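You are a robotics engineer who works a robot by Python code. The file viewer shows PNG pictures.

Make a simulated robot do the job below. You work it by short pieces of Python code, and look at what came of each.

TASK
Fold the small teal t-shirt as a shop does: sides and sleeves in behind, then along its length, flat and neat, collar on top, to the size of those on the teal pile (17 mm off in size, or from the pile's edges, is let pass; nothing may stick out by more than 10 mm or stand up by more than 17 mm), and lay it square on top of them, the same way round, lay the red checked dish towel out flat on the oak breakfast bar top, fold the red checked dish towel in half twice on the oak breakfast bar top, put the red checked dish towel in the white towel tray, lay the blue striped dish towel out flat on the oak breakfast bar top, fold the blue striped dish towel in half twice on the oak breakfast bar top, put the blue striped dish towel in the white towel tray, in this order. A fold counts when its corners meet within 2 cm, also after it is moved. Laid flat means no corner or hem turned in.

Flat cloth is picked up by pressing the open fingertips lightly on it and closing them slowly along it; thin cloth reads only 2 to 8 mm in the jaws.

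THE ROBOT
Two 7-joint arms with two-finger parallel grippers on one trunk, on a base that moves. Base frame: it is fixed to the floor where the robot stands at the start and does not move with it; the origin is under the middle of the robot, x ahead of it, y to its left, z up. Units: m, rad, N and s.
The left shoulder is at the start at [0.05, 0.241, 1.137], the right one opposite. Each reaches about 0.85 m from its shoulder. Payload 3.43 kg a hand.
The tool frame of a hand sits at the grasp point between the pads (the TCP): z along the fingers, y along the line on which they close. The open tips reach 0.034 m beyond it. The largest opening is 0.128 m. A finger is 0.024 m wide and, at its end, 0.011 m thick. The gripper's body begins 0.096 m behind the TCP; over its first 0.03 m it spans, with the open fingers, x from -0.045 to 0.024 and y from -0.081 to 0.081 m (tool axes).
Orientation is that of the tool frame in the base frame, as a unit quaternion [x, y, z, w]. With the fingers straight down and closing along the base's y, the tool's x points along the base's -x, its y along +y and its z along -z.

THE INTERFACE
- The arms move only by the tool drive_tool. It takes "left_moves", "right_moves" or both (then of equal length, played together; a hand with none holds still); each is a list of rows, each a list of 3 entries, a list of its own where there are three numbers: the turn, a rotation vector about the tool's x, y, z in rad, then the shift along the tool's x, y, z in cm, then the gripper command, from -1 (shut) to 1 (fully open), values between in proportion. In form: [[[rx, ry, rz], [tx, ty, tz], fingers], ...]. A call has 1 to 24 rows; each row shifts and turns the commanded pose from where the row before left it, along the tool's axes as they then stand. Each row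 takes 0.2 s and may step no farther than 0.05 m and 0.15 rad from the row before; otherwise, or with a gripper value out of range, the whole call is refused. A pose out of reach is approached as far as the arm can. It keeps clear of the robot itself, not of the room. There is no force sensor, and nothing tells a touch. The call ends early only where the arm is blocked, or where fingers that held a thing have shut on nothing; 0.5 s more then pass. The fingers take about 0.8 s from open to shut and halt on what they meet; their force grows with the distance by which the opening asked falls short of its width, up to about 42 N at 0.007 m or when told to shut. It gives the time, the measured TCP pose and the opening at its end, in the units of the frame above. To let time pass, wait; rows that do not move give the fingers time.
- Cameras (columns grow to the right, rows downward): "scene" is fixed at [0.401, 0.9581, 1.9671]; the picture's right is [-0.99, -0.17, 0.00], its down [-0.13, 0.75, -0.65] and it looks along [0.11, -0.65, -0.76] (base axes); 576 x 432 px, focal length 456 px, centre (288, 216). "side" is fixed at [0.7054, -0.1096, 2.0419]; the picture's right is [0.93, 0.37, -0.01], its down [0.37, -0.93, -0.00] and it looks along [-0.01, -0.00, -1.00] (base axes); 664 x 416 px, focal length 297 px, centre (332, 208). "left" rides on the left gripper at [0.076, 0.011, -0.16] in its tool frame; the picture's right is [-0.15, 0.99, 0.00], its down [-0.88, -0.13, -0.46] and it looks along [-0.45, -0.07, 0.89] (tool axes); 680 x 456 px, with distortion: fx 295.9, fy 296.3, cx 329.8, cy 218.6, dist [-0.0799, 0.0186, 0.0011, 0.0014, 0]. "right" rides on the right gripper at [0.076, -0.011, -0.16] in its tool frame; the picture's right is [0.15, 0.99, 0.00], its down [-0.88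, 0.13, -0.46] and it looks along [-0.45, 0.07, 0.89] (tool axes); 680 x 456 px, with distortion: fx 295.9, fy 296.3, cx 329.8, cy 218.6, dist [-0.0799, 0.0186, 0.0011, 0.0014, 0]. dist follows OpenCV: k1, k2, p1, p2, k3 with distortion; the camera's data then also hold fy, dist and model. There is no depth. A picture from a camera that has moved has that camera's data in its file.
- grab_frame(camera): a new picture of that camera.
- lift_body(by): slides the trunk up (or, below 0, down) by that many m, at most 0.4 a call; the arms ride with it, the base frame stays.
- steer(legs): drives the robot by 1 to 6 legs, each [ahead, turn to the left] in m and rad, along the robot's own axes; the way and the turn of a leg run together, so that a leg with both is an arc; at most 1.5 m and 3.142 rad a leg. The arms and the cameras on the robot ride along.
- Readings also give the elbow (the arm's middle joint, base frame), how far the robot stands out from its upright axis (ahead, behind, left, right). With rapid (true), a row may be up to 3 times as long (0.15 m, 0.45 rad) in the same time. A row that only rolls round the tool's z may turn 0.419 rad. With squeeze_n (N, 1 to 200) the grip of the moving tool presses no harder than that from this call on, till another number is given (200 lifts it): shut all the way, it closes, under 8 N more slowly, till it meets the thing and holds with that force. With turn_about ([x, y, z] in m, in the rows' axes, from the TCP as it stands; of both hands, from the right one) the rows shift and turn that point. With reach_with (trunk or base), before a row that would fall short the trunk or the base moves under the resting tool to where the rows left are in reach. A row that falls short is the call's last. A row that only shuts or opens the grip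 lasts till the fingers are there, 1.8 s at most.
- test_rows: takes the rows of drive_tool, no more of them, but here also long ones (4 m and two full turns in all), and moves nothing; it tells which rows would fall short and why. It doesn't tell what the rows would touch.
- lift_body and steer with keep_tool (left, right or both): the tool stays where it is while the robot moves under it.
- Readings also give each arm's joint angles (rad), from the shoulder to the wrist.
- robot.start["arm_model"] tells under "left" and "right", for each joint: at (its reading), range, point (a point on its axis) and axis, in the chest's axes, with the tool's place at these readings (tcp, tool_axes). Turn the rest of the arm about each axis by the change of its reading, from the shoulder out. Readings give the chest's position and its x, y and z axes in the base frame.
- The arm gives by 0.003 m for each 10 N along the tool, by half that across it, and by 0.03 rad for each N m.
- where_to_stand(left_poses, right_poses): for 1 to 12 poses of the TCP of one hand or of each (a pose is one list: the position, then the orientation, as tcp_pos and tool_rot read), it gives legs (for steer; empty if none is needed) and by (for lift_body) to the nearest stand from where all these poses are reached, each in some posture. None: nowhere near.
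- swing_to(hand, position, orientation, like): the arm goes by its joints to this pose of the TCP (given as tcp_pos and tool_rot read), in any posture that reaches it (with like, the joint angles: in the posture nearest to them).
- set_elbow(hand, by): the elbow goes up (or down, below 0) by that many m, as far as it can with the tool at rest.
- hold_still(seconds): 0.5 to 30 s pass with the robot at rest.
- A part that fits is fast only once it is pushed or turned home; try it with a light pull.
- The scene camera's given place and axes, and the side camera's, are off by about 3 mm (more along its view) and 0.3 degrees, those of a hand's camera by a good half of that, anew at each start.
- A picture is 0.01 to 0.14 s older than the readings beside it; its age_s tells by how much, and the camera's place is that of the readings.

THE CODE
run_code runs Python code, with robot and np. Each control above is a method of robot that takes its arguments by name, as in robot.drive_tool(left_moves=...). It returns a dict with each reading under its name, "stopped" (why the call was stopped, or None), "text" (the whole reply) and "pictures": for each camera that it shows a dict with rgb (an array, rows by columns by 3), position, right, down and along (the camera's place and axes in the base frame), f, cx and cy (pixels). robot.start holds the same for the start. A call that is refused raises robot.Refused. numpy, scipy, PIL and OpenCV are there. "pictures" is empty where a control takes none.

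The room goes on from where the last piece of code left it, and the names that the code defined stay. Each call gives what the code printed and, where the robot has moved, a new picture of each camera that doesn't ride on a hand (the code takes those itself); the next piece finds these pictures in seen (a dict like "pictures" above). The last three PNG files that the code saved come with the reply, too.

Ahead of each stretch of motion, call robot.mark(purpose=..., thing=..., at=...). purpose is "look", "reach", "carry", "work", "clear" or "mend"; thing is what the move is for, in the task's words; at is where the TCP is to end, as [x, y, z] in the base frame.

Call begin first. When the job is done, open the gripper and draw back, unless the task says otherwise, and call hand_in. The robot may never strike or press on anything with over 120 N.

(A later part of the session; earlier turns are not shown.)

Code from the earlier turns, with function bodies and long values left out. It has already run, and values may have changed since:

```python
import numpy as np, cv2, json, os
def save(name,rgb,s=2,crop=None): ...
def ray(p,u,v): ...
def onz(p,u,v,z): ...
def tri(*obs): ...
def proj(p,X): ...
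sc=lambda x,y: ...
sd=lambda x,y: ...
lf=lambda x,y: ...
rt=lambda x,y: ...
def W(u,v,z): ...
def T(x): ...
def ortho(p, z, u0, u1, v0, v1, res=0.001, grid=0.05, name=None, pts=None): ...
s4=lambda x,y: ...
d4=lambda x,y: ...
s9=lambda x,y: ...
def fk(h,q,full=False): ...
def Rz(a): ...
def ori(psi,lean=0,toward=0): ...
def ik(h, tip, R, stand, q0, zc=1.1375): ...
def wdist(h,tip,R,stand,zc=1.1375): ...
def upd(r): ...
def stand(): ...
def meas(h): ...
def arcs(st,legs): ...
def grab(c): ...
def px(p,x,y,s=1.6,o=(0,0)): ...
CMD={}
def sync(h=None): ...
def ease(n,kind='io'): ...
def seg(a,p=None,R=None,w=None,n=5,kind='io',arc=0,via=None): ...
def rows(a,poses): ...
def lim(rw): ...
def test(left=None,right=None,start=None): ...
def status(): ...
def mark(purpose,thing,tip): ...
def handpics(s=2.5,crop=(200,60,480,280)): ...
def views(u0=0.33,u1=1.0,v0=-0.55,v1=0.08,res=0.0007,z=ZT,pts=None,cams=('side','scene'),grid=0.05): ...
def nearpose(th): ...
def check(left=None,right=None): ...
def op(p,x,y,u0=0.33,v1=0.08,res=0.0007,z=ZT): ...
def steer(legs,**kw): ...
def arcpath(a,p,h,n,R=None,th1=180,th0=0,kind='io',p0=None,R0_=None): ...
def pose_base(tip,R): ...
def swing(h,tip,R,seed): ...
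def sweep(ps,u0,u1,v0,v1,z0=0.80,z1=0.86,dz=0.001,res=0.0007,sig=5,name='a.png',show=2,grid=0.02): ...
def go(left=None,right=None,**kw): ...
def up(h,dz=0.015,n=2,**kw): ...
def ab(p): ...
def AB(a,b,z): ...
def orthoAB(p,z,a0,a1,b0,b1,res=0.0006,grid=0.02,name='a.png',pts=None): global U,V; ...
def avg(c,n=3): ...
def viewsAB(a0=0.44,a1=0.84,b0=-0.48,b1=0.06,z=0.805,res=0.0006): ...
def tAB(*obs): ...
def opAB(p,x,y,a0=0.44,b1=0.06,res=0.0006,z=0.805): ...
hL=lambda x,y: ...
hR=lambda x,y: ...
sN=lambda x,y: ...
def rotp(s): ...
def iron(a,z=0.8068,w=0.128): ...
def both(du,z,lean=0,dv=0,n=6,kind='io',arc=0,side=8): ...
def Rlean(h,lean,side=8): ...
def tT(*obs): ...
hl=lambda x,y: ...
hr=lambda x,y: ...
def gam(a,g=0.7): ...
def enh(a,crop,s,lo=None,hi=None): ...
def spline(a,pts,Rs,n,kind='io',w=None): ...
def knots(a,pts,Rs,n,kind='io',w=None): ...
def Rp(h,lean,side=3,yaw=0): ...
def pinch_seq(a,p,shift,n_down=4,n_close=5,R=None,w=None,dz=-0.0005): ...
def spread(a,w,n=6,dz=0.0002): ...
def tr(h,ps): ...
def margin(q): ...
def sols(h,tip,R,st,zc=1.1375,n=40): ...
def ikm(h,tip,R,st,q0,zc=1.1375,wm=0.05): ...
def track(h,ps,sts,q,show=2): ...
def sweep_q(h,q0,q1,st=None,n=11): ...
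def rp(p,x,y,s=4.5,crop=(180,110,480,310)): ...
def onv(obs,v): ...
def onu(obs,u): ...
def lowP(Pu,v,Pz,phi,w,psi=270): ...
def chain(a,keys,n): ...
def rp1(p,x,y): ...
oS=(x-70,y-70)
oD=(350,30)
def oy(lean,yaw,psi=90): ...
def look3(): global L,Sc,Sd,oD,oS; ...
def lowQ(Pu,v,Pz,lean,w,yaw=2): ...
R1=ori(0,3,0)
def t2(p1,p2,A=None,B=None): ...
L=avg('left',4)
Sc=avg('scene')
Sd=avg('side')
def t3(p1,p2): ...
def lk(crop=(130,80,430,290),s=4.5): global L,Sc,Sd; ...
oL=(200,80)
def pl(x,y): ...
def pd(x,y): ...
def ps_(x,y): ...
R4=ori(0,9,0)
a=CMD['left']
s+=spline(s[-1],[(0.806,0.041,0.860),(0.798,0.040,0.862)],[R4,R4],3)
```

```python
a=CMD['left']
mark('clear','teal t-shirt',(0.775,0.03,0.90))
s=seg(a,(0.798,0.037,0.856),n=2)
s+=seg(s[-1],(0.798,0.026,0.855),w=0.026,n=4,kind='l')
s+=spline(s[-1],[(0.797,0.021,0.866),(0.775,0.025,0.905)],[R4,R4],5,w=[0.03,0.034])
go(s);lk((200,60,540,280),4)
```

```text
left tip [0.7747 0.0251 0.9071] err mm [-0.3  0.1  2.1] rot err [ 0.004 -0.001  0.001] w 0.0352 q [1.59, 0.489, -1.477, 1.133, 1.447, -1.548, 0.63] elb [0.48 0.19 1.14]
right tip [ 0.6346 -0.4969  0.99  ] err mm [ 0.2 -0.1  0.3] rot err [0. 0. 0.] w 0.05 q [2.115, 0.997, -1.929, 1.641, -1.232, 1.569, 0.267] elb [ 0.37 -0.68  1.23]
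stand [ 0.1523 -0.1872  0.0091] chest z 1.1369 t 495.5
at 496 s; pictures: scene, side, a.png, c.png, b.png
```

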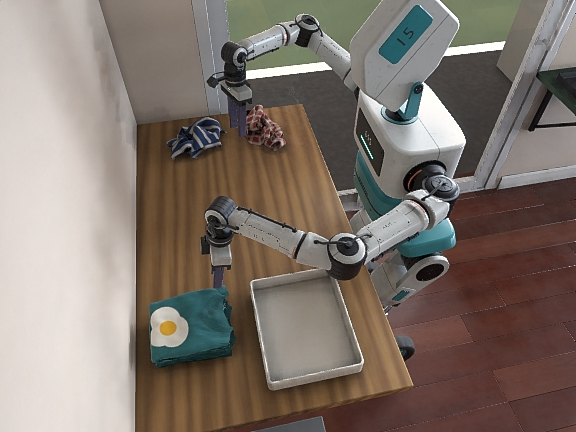

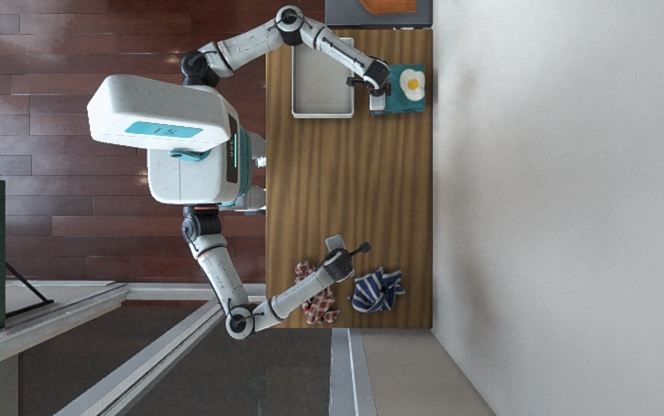

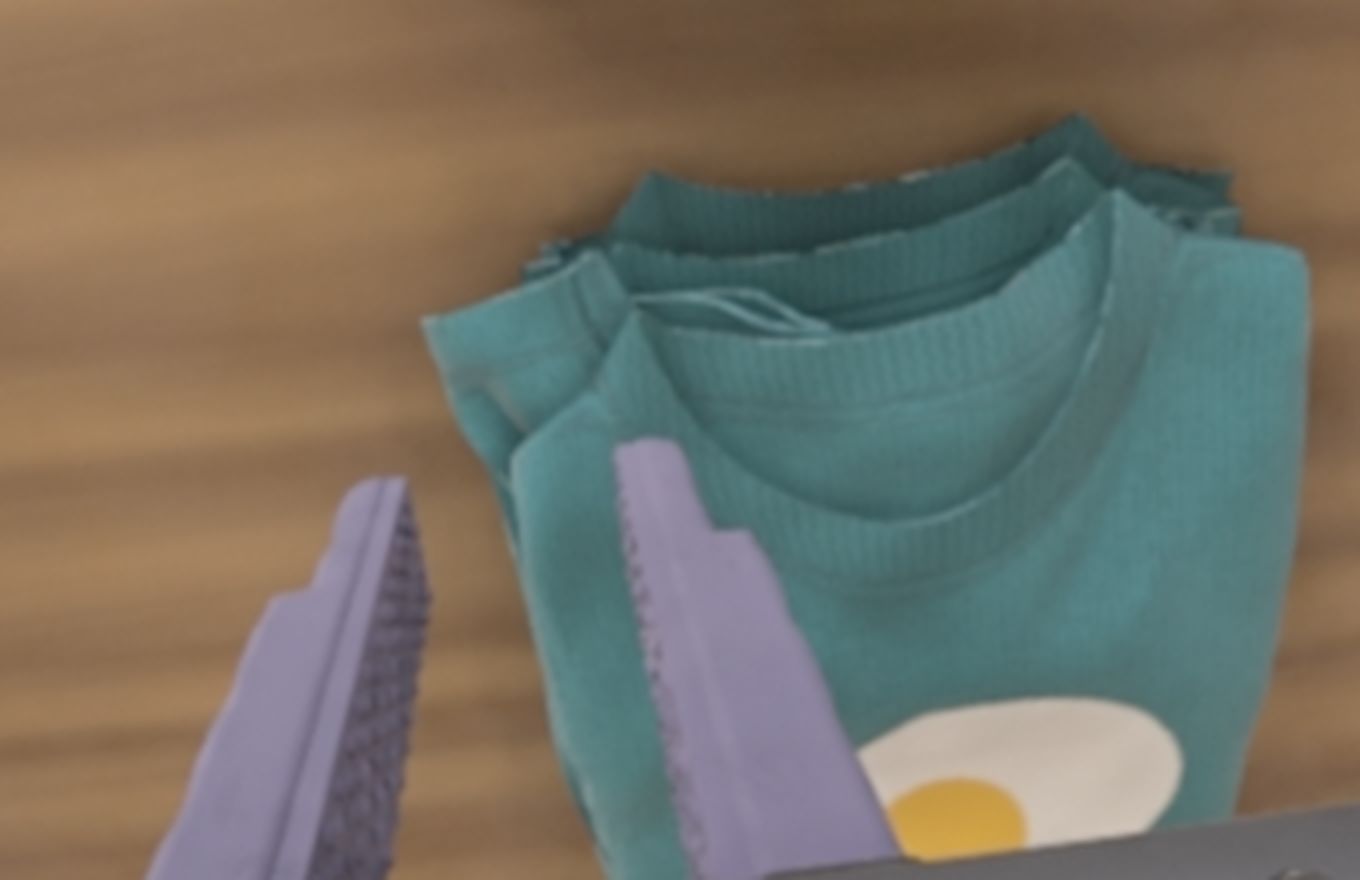

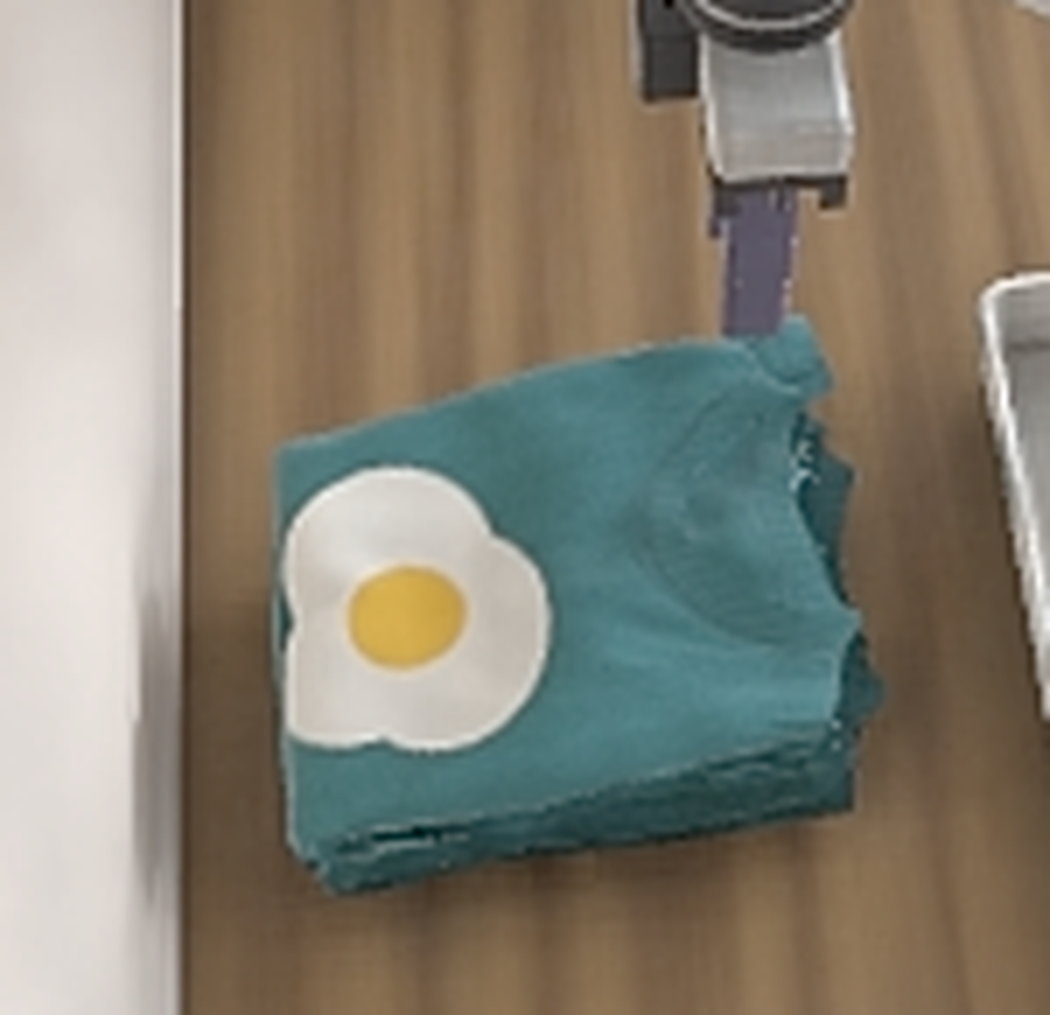

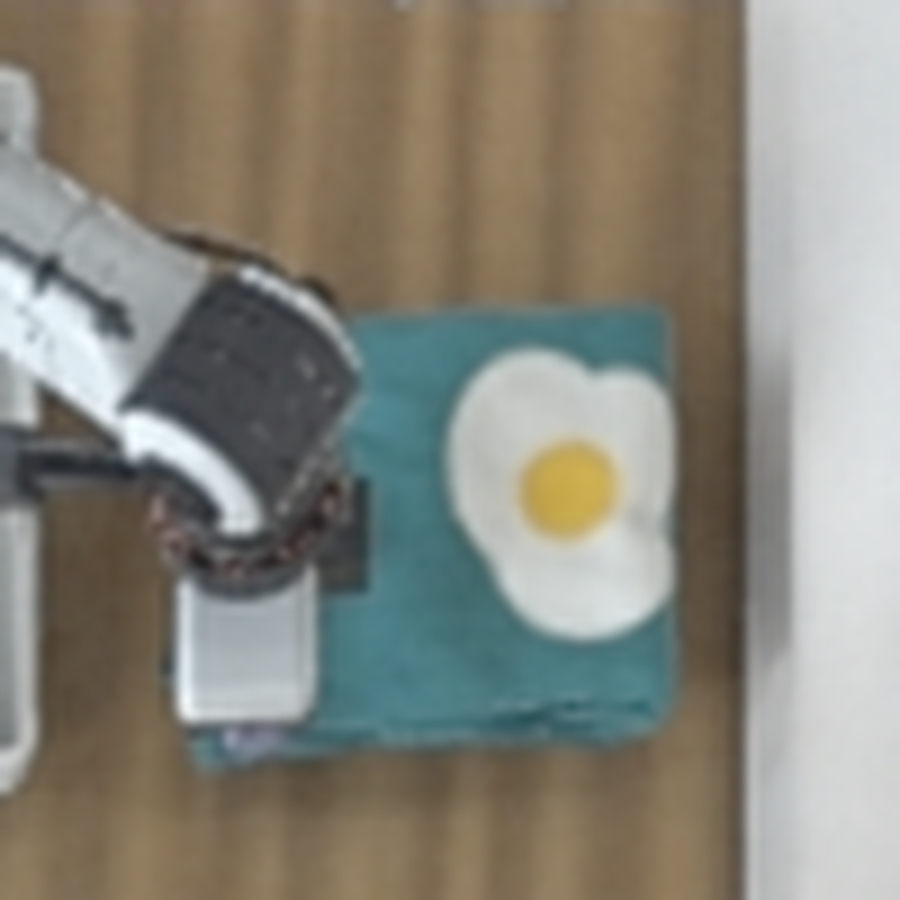

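```python
oL=(200,60)
print('hem -v',tT(pl(424,320),pd(202,772)),tT(pl(424,320),ps_(800,317)))
print('flap',tT(pl(595,253),ps_(833,385)))
print('collar+v',tT(pl(1116,190),ps_(862,618)))
print('yolk',tT(pd(568,490),ps_(407,618)))
for nm,q in [('hem-v',(424,320)),('flap',(595,253)),('shoulder',(512,460)),('collar -v',(637,308)),('collar +v',(1116,190)),('sh +v',(1305,258))]:
    print(nm,[T(onz(*pl(*q),z)).round(3) for z in (0.845,0.855,0.865)])
print('pile upper tips',T(onz(*pl(612,243),0.8267)).round(4),T(onz(*pl(1068,158),0.8267)).round(4))
print('pile lower tips',T(onz(*pl(653,172),0.8055)).round(4),T(onz(*pl(1080,115),0.8055)).round(4))
ortho(dict(Sd,rgb=gam(Sd['rgb'])),0.855,0.70,1.02,-0.03,0.26,0.0003,0.02,name='b.png')
ortho(dict(L,rgb=gam(L['rgb'])),0.855,0.70,1.02,-0.03,0.26,0.0003,0.02,name='a.png')
ortho(dict(Sc,rgb=gam(Sc['rgb'])),0.855,0.70,1.02,-0.03,0.26,0.0003,0.02,name='c.png')
```

```text
hem -v (array([0.7585, 0.0087, 0.8471]), [0.0007, 0.0007]) (array([0.7592, 0.0077, 0.8463]), [0.0011, 0.0011])
flap (array([0.7496, 0.0449, 0.85  ]), [0.0015, 0.0015])
collar+v (array([0.7512, 0.1499, 0.8518]), [0.0021, 0.0021])
yolk (array([0.9174, 0.1239, 0.8715]), [0.0018, 0.0018])
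hem-v [array([0.759, 0.008, 0.845]), array([0.755, 0.009, 0.855]), array([0.751, 0.01 , 0.865])]
flap [array([0.75 , 0.046, 0.845]), array([0.746, 0.045, 0.855]), array([0.743, 0.045, 0.865])]
shoulder [array([0.795, 0.022, 0.845]), array([0.789, 0.022, 0.855]), array([0.784, 0.023, 0.865])]
collar -v [array([0.763, 0.053, 0.845]), array([0.759, 0.053, 0.855]), array([0.755, 0.052, 0.865])]
collar +v [array([0.751, 0.154, 0.845]), array([0.748, 0.149, 0.855]), array([0.745, 0.144, 0.865])]
sh +v [array([0.771, 0.198, 0.845]), array([0.767, 0.191, 0.855]), array([0.763, 0.184, 0.865])]
pile upper tips [0.7542 0.0504 0.8267] [0.7492 0.1509 0.8267]
pile lower tips [0.7459 0.0627 0.8055] [0.7461 0.1621 0.8055]
at 496 s; pictures: b.png, a.png, c.png
```

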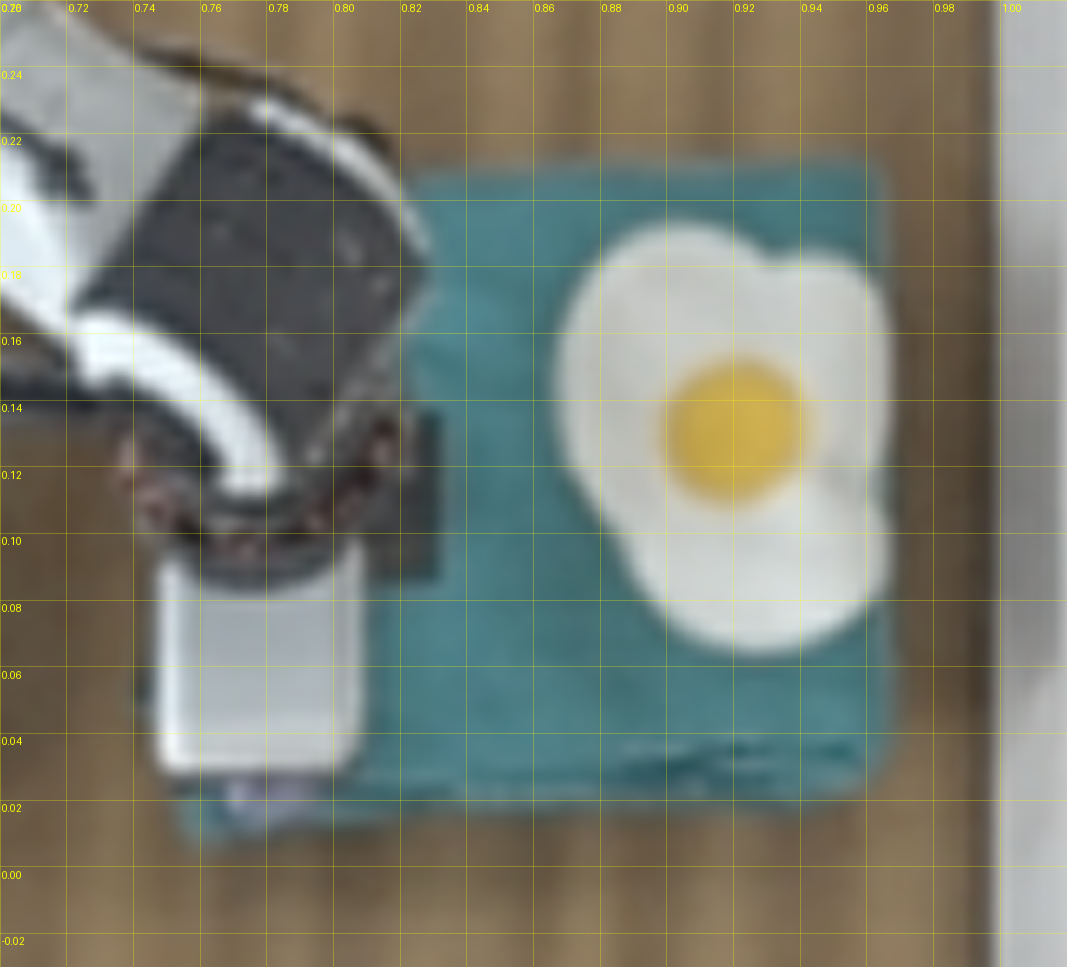

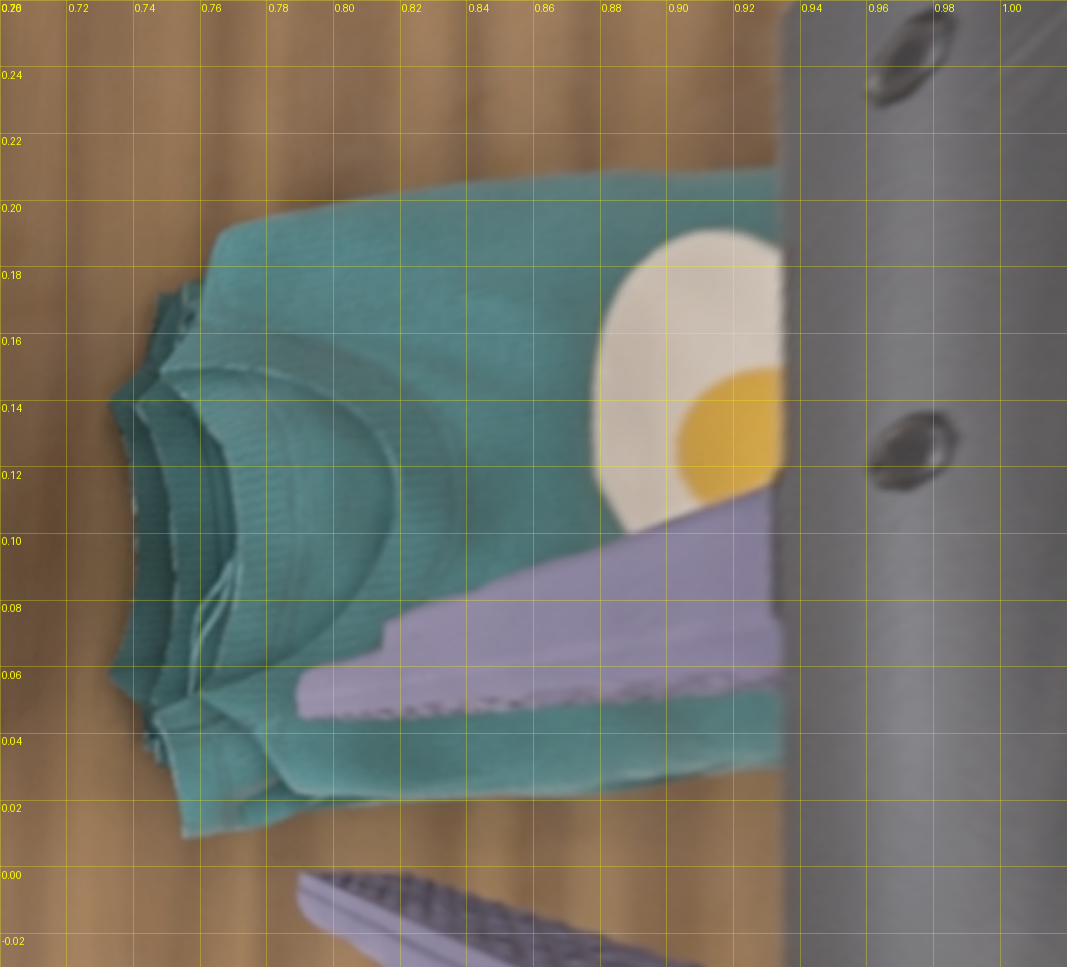

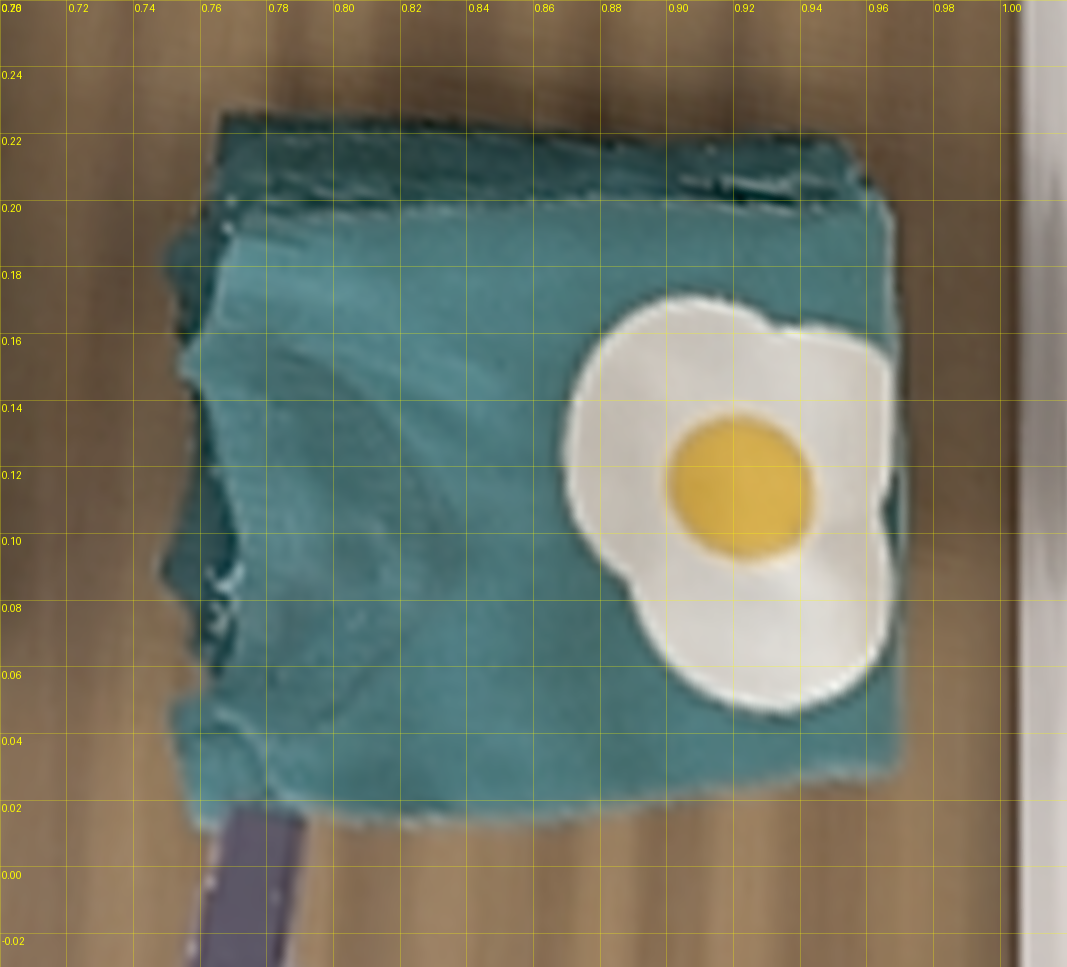

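```python
Sc=avg('scene',16);Sd=avg('side',16)
save('c.png',gam(Sc['rgb'],0.55),12,(140,320,245,375))
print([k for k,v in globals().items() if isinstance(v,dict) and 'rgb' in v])
print(robot.start['pictures'].keys())
P0=robot.start['pictures']['scene']
save('a.png',gam(P0['rgb'],0.55),12,(140,320,245,375))
def yolk(p,box):
    im=p['rgb'][box[1]:box[3],box[0]:box[2]].astype(float)
    w=np.clip((im[...,0]-im[...,2]-50)/60,0,1)*(im[...,0]>150)*(im[...,1]>120)
    yy,xx=np.mgrid[box[1]:box[3],box[0]:box[2]]
    return (p,(w*xx).sum()/w.sum(),(w*yy).sum()/w.sum())
print('now',tT(yolk(Sc,(155,315,182,342)),yolk(Sd,(405,76,422,93))))
D0=robot.start['pictures']['side']
save('b.png',np.vstack([gam(D0['rgb'][55:125,355:440]),gam(P0['rgb'][295:365,145:230])]),7)
```

```text
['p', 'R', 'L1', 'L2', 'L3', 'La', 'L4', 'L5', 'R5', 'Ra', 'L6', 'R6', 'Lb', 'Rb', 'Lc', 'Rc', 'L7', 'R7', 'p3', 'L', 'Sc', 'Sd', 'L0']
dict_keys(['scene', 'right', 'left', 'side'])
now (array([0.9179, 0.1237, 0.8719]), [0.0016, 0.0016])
at 496 s; pictures: c.png, a.png, b.png
```

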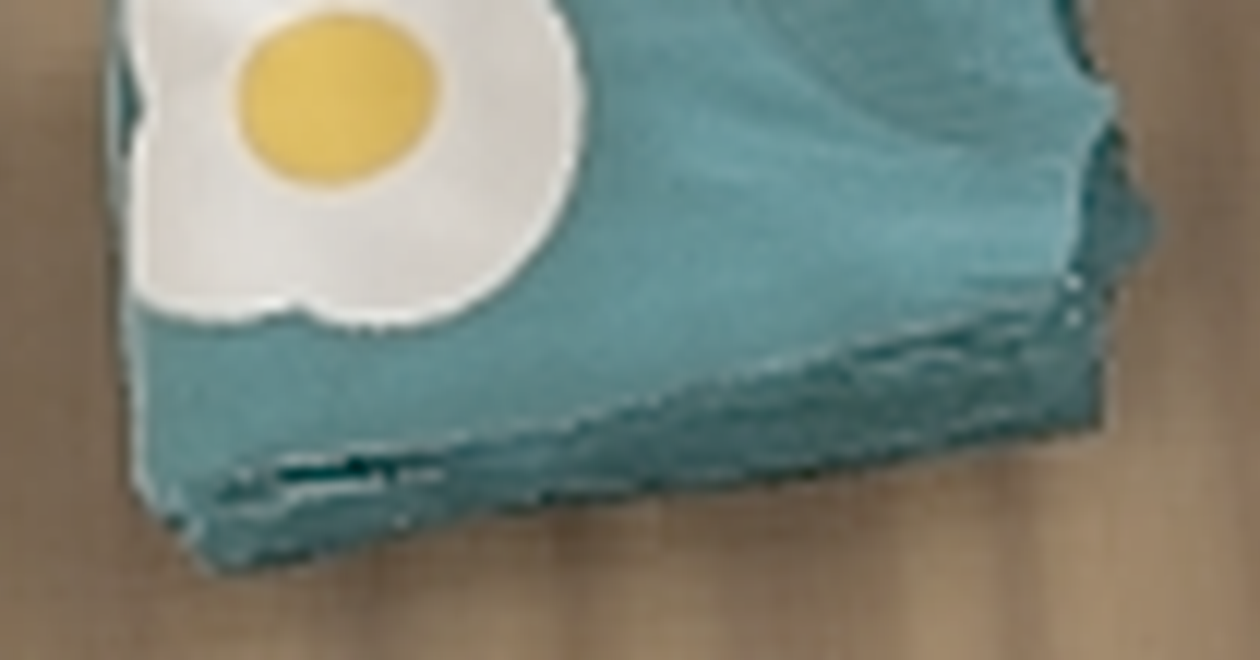

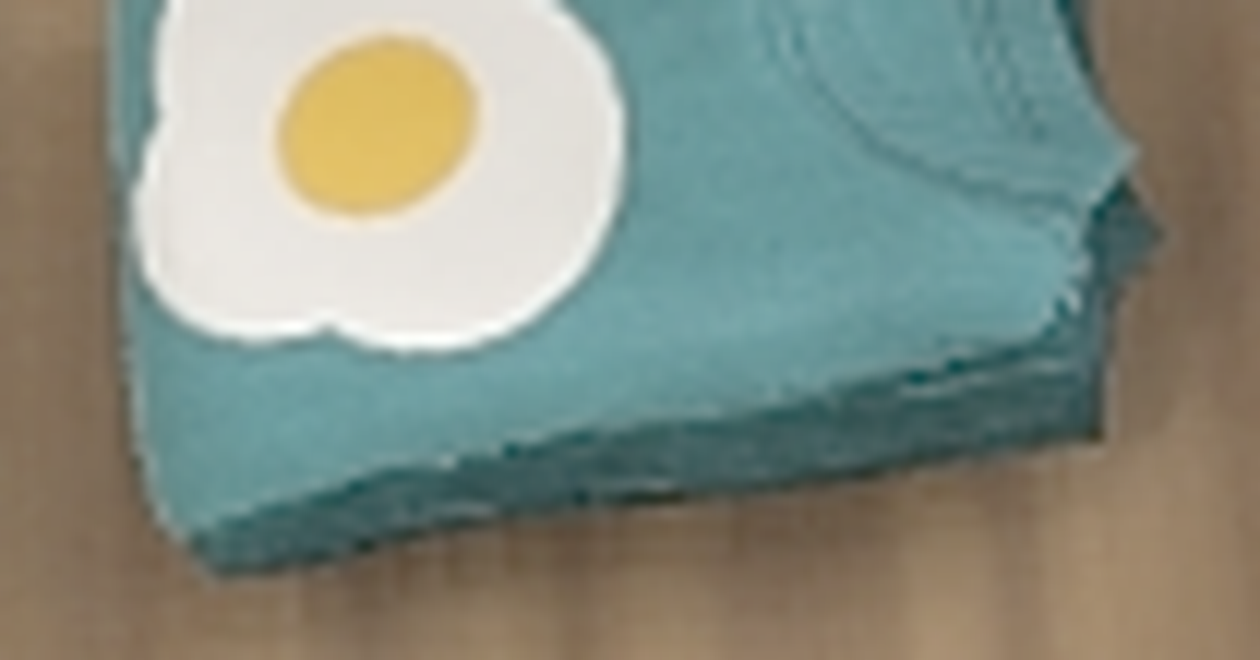

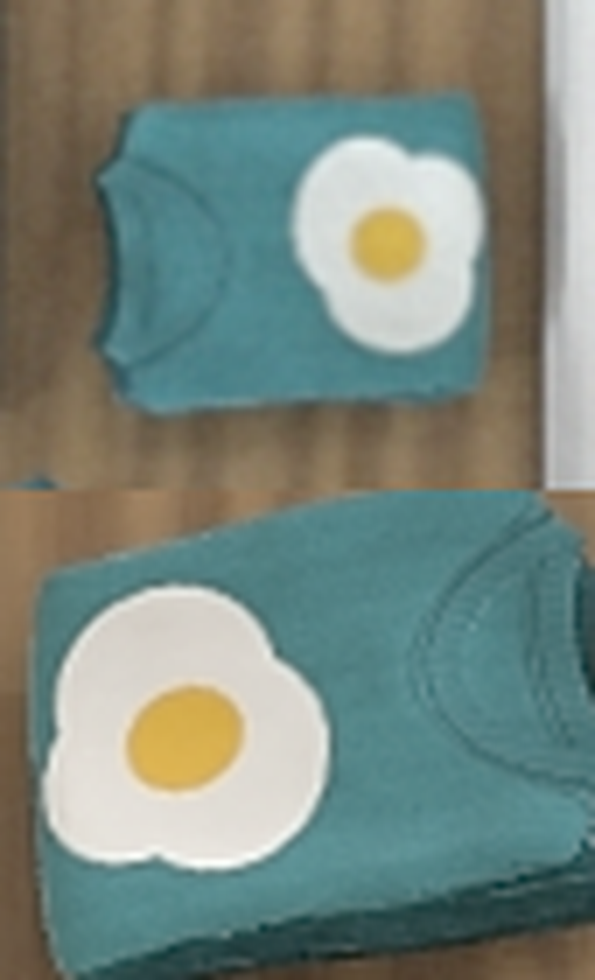

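```python
print('start',tT(yolk(P0,(158,317,185,344)),yolk(D0,(402,81,419,98))))
def eggmask(p,z,u0=0.84,u1=0.99,v0=0.02,v1=0.22,res=0.0005):
    im=ortho(p,z,u0,u1,v0,v1,res).astype(float)
    return np.clip((im[...,0]-70)/(np.percentile(im[...,0],85)-70),0,1)
def heights(Sc_,Sd_,patches,zs=np.arange(0.82,0.89,0.001)):
    out=[]
    for (u,v,r) in patches:
        e=[]
        for z in zs:
            A=eggmask(Sc_,z);B=eggmask(Sd_,z)
            A=cv2.GaussianBlur(A,(0,0),4);B=cv2.GaussianBlur(B,(0,0),2)
            x0,x1=int((u-r-0.84)/0.0005),int((u+r-0.84)/0.0005);y0,y1=int((0.22-v-r)/0.0005),int((0.22-v+r)/0.0005)
            a_=A[y0:y1,x0:x1];b_=B[y0:y1,x0:x1]
            e.append(np.mean(((a_>0.5)*1.0-(b_>0.5))**2))
        out.append((u,v,zs[int(np.argmin(e))].round(3)))
    return out
print('start',heights(P0,D0,[(0.90,0.175,0.018),(0.94,0.17,0.015),(0.92,0.055,0.018),(0.885,0.085,0.015)]))
print('now',heights(Sc,Sd,[(0.905,0.185,0.018),(0.945,0.175,0.015),(0.925,0.06,0.018),(0.89,0.085,0.015)]))
```

```text
start (array([0.9147, 0.115 , 0.8402]), [0.0016, 0.0016])
start [(0.9, 0.175, np.float64(0.846)), (0.94, 0.17, np.float64(0.845)), (0.92, 0.055, np.float64(0.847)), (0.885, 0.085, np.float64(0.836))]
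now [(0.905, 0.185, np.float64(0.876)), (0.945, 0.175, np.float64(0.875)), (0.925, 0.06, np.float64(0.873)), (0.89, 0.085, np.float64(0.866))]
at 496 s; pictures: none, as the robot has not moved
```

```python
a=CMD['left']
mark('work','hem corner of the teal t-shirt',(0.763,0.026,0.846))
s=spline(a,[(0.762,0.013,0.868),(0.760,0.0125,0.8415)],[R1,R1],6,w=[0.022,0.019])
s+=seg(s[-1],(0.760,0.017,0.841),w=0.0,n=3,kind='l')
s+=[(s[-1][0]+[0,0,0.0003],R1,0.0),(s[-1][0]+[0,0,0.0006],R1,0.0)]
s+=spline(s[-1],[(0.761,0.020,0.845),(0.765,0.028,0.845)],[R1,R1],3)
go(s);lk((200,60,540,280),4)
```

```text
left tip [0.7641 0.0281 0.8471] err mm [-0.9  0.1  2.1] rot err [-0.004  0.     0.004] w 0.0017 q [1.489, 0.442, -1.477, 1.014, 1.452, -1.536, 0.56] elb [0.49 0.17 1.12]
right tip [ 0.6345 -0.497   0.9901] err mm [ 0.1 -0.2  0.4] rot err [ 0.002 -0.002 -0.   ] w 0.05 q [2.115, 0.997, -1.929, 1.641, -1.232, 1.569, 0.267] elb [ 0.37 -0.68  1.23]
stand [ 0.1523 -0.1872  0.0091] chest z 1.1369 t 498.7
at 499 s; pictures: scene, side, a.png, c.png, b.png
```

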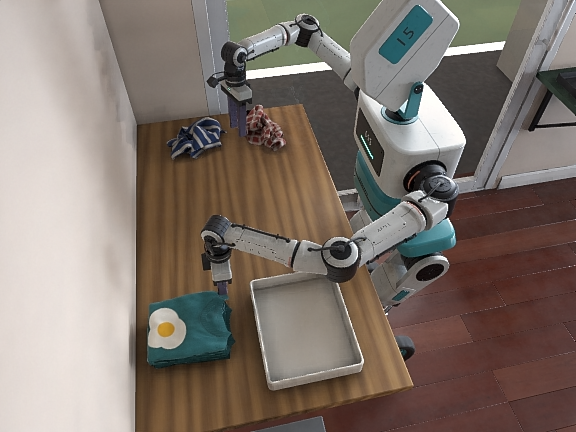

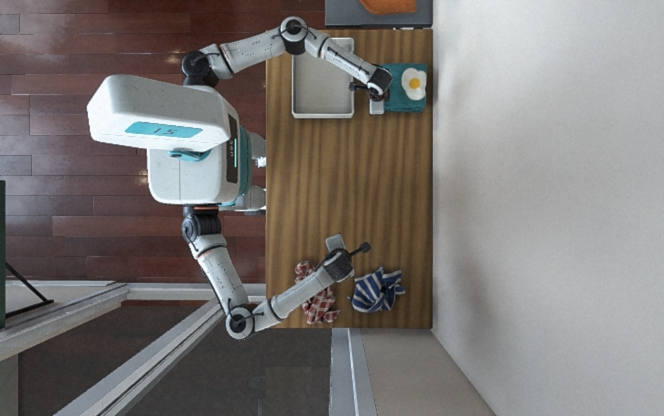

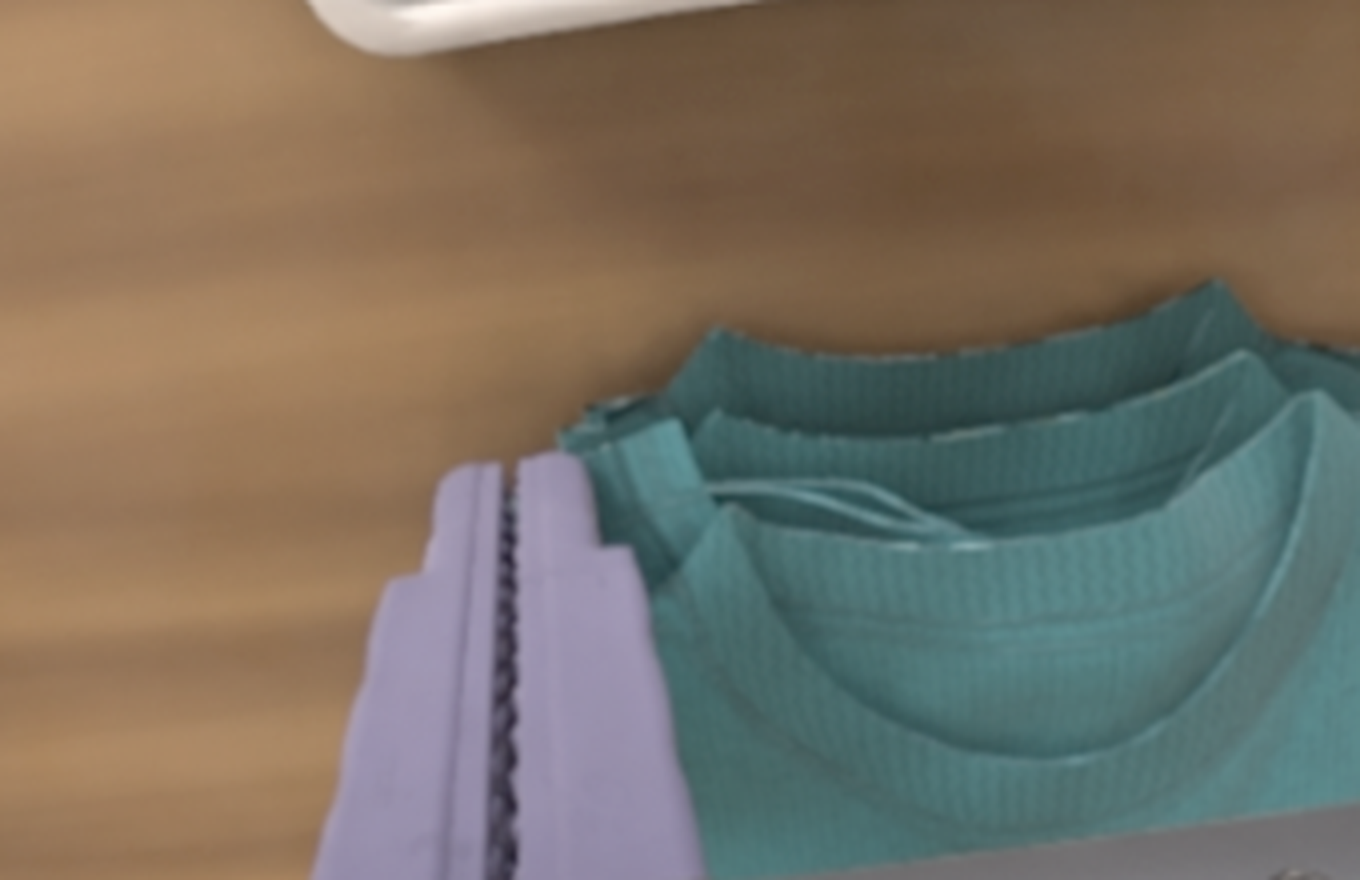

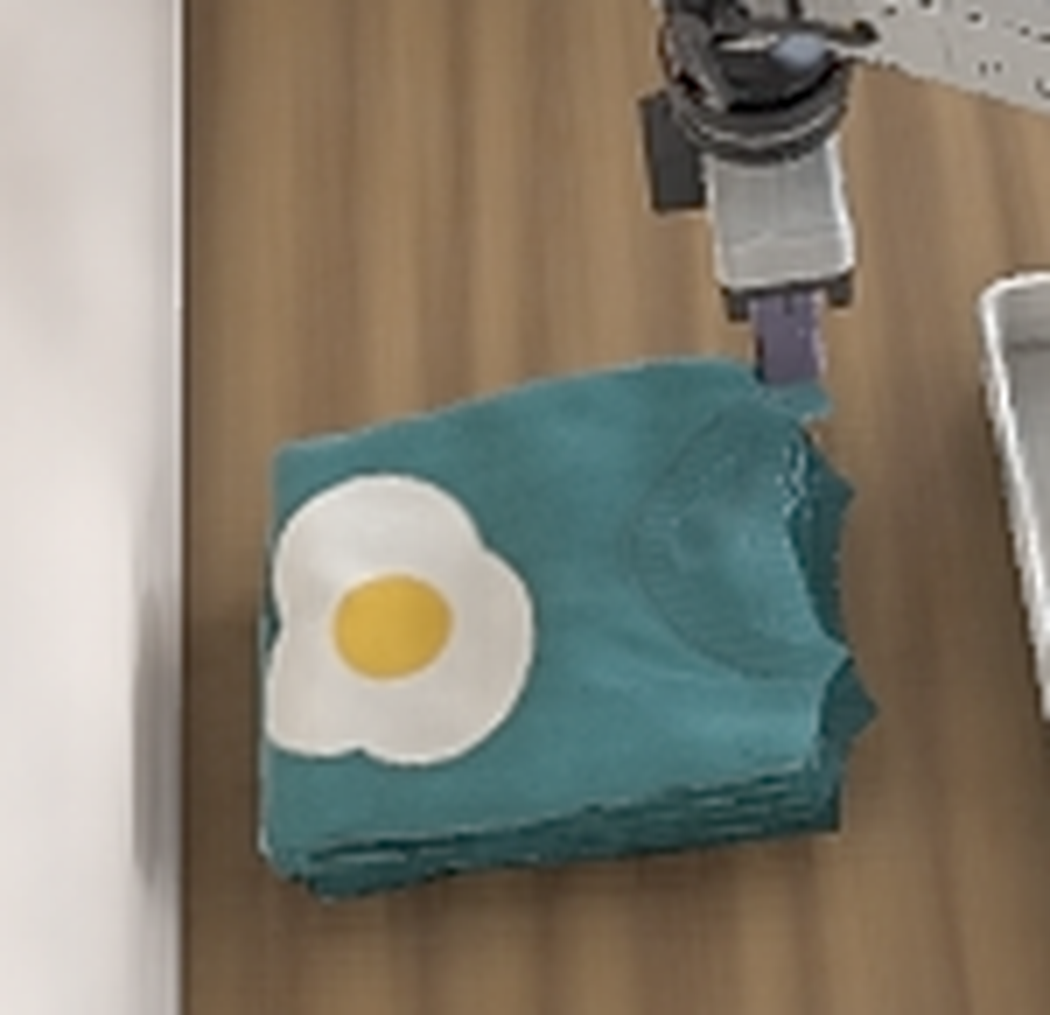

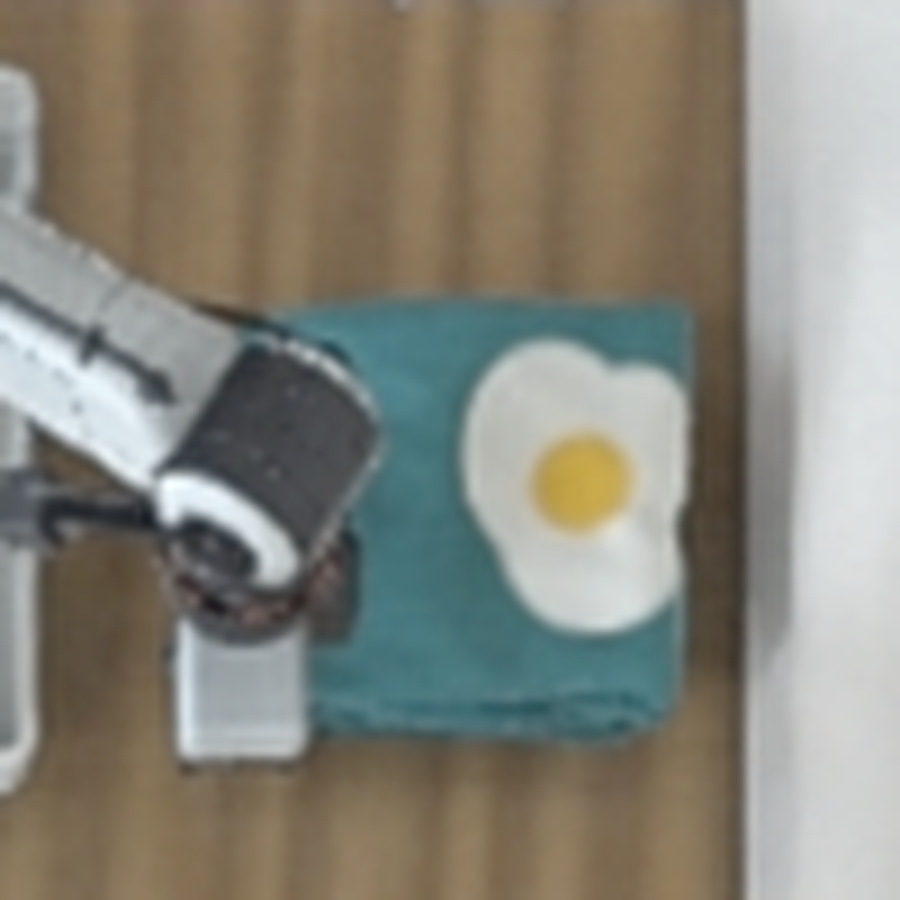

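```python
a=CMD['left']
mark('reach','fold of the teal t-shirt',(0.80,0.10,0.92))
s=seg(a,(0.765,0.022,0.849),w=0.016,n=3,kind='l')
s+=spline(s[-1],[(0.764,0.020,0.875),(0.775,0.05,0.915),(0.80,0.115,0.93)],[R1,ori(0,8,0),ori(0,16,0)],9,w=[0.025,0.06,0.105])
go(s);lk((170,40,510,260),4)
```

```text
left tip [0.7994 0.1149 0.932 ] err mm [-0.6 -0.1  2. ] rot err [-0.001 -0.003 -0.001] w 0.1047 q [1.599, 0.672, -1.443, 1.161, 1.407, -1.463, 0.475] elb [0.45 0.23 1.15]
right tip [ 0.6345 -0.4969  0.9898] err mm [ 0.1 -0.   0.1] rot err [0. 0. 0.] w 0.05 q [2.11, 0.998, -1.932, 1.644, -1.236, 1.56, 0.267] elb [ 0.37 -0.68  1.23]
stand [ 0.1523 -0.1871  0.0091] chest z 1.1403 t 501.6
at 502 s; pictures: scene, side, a.png, c.png, b.png
```

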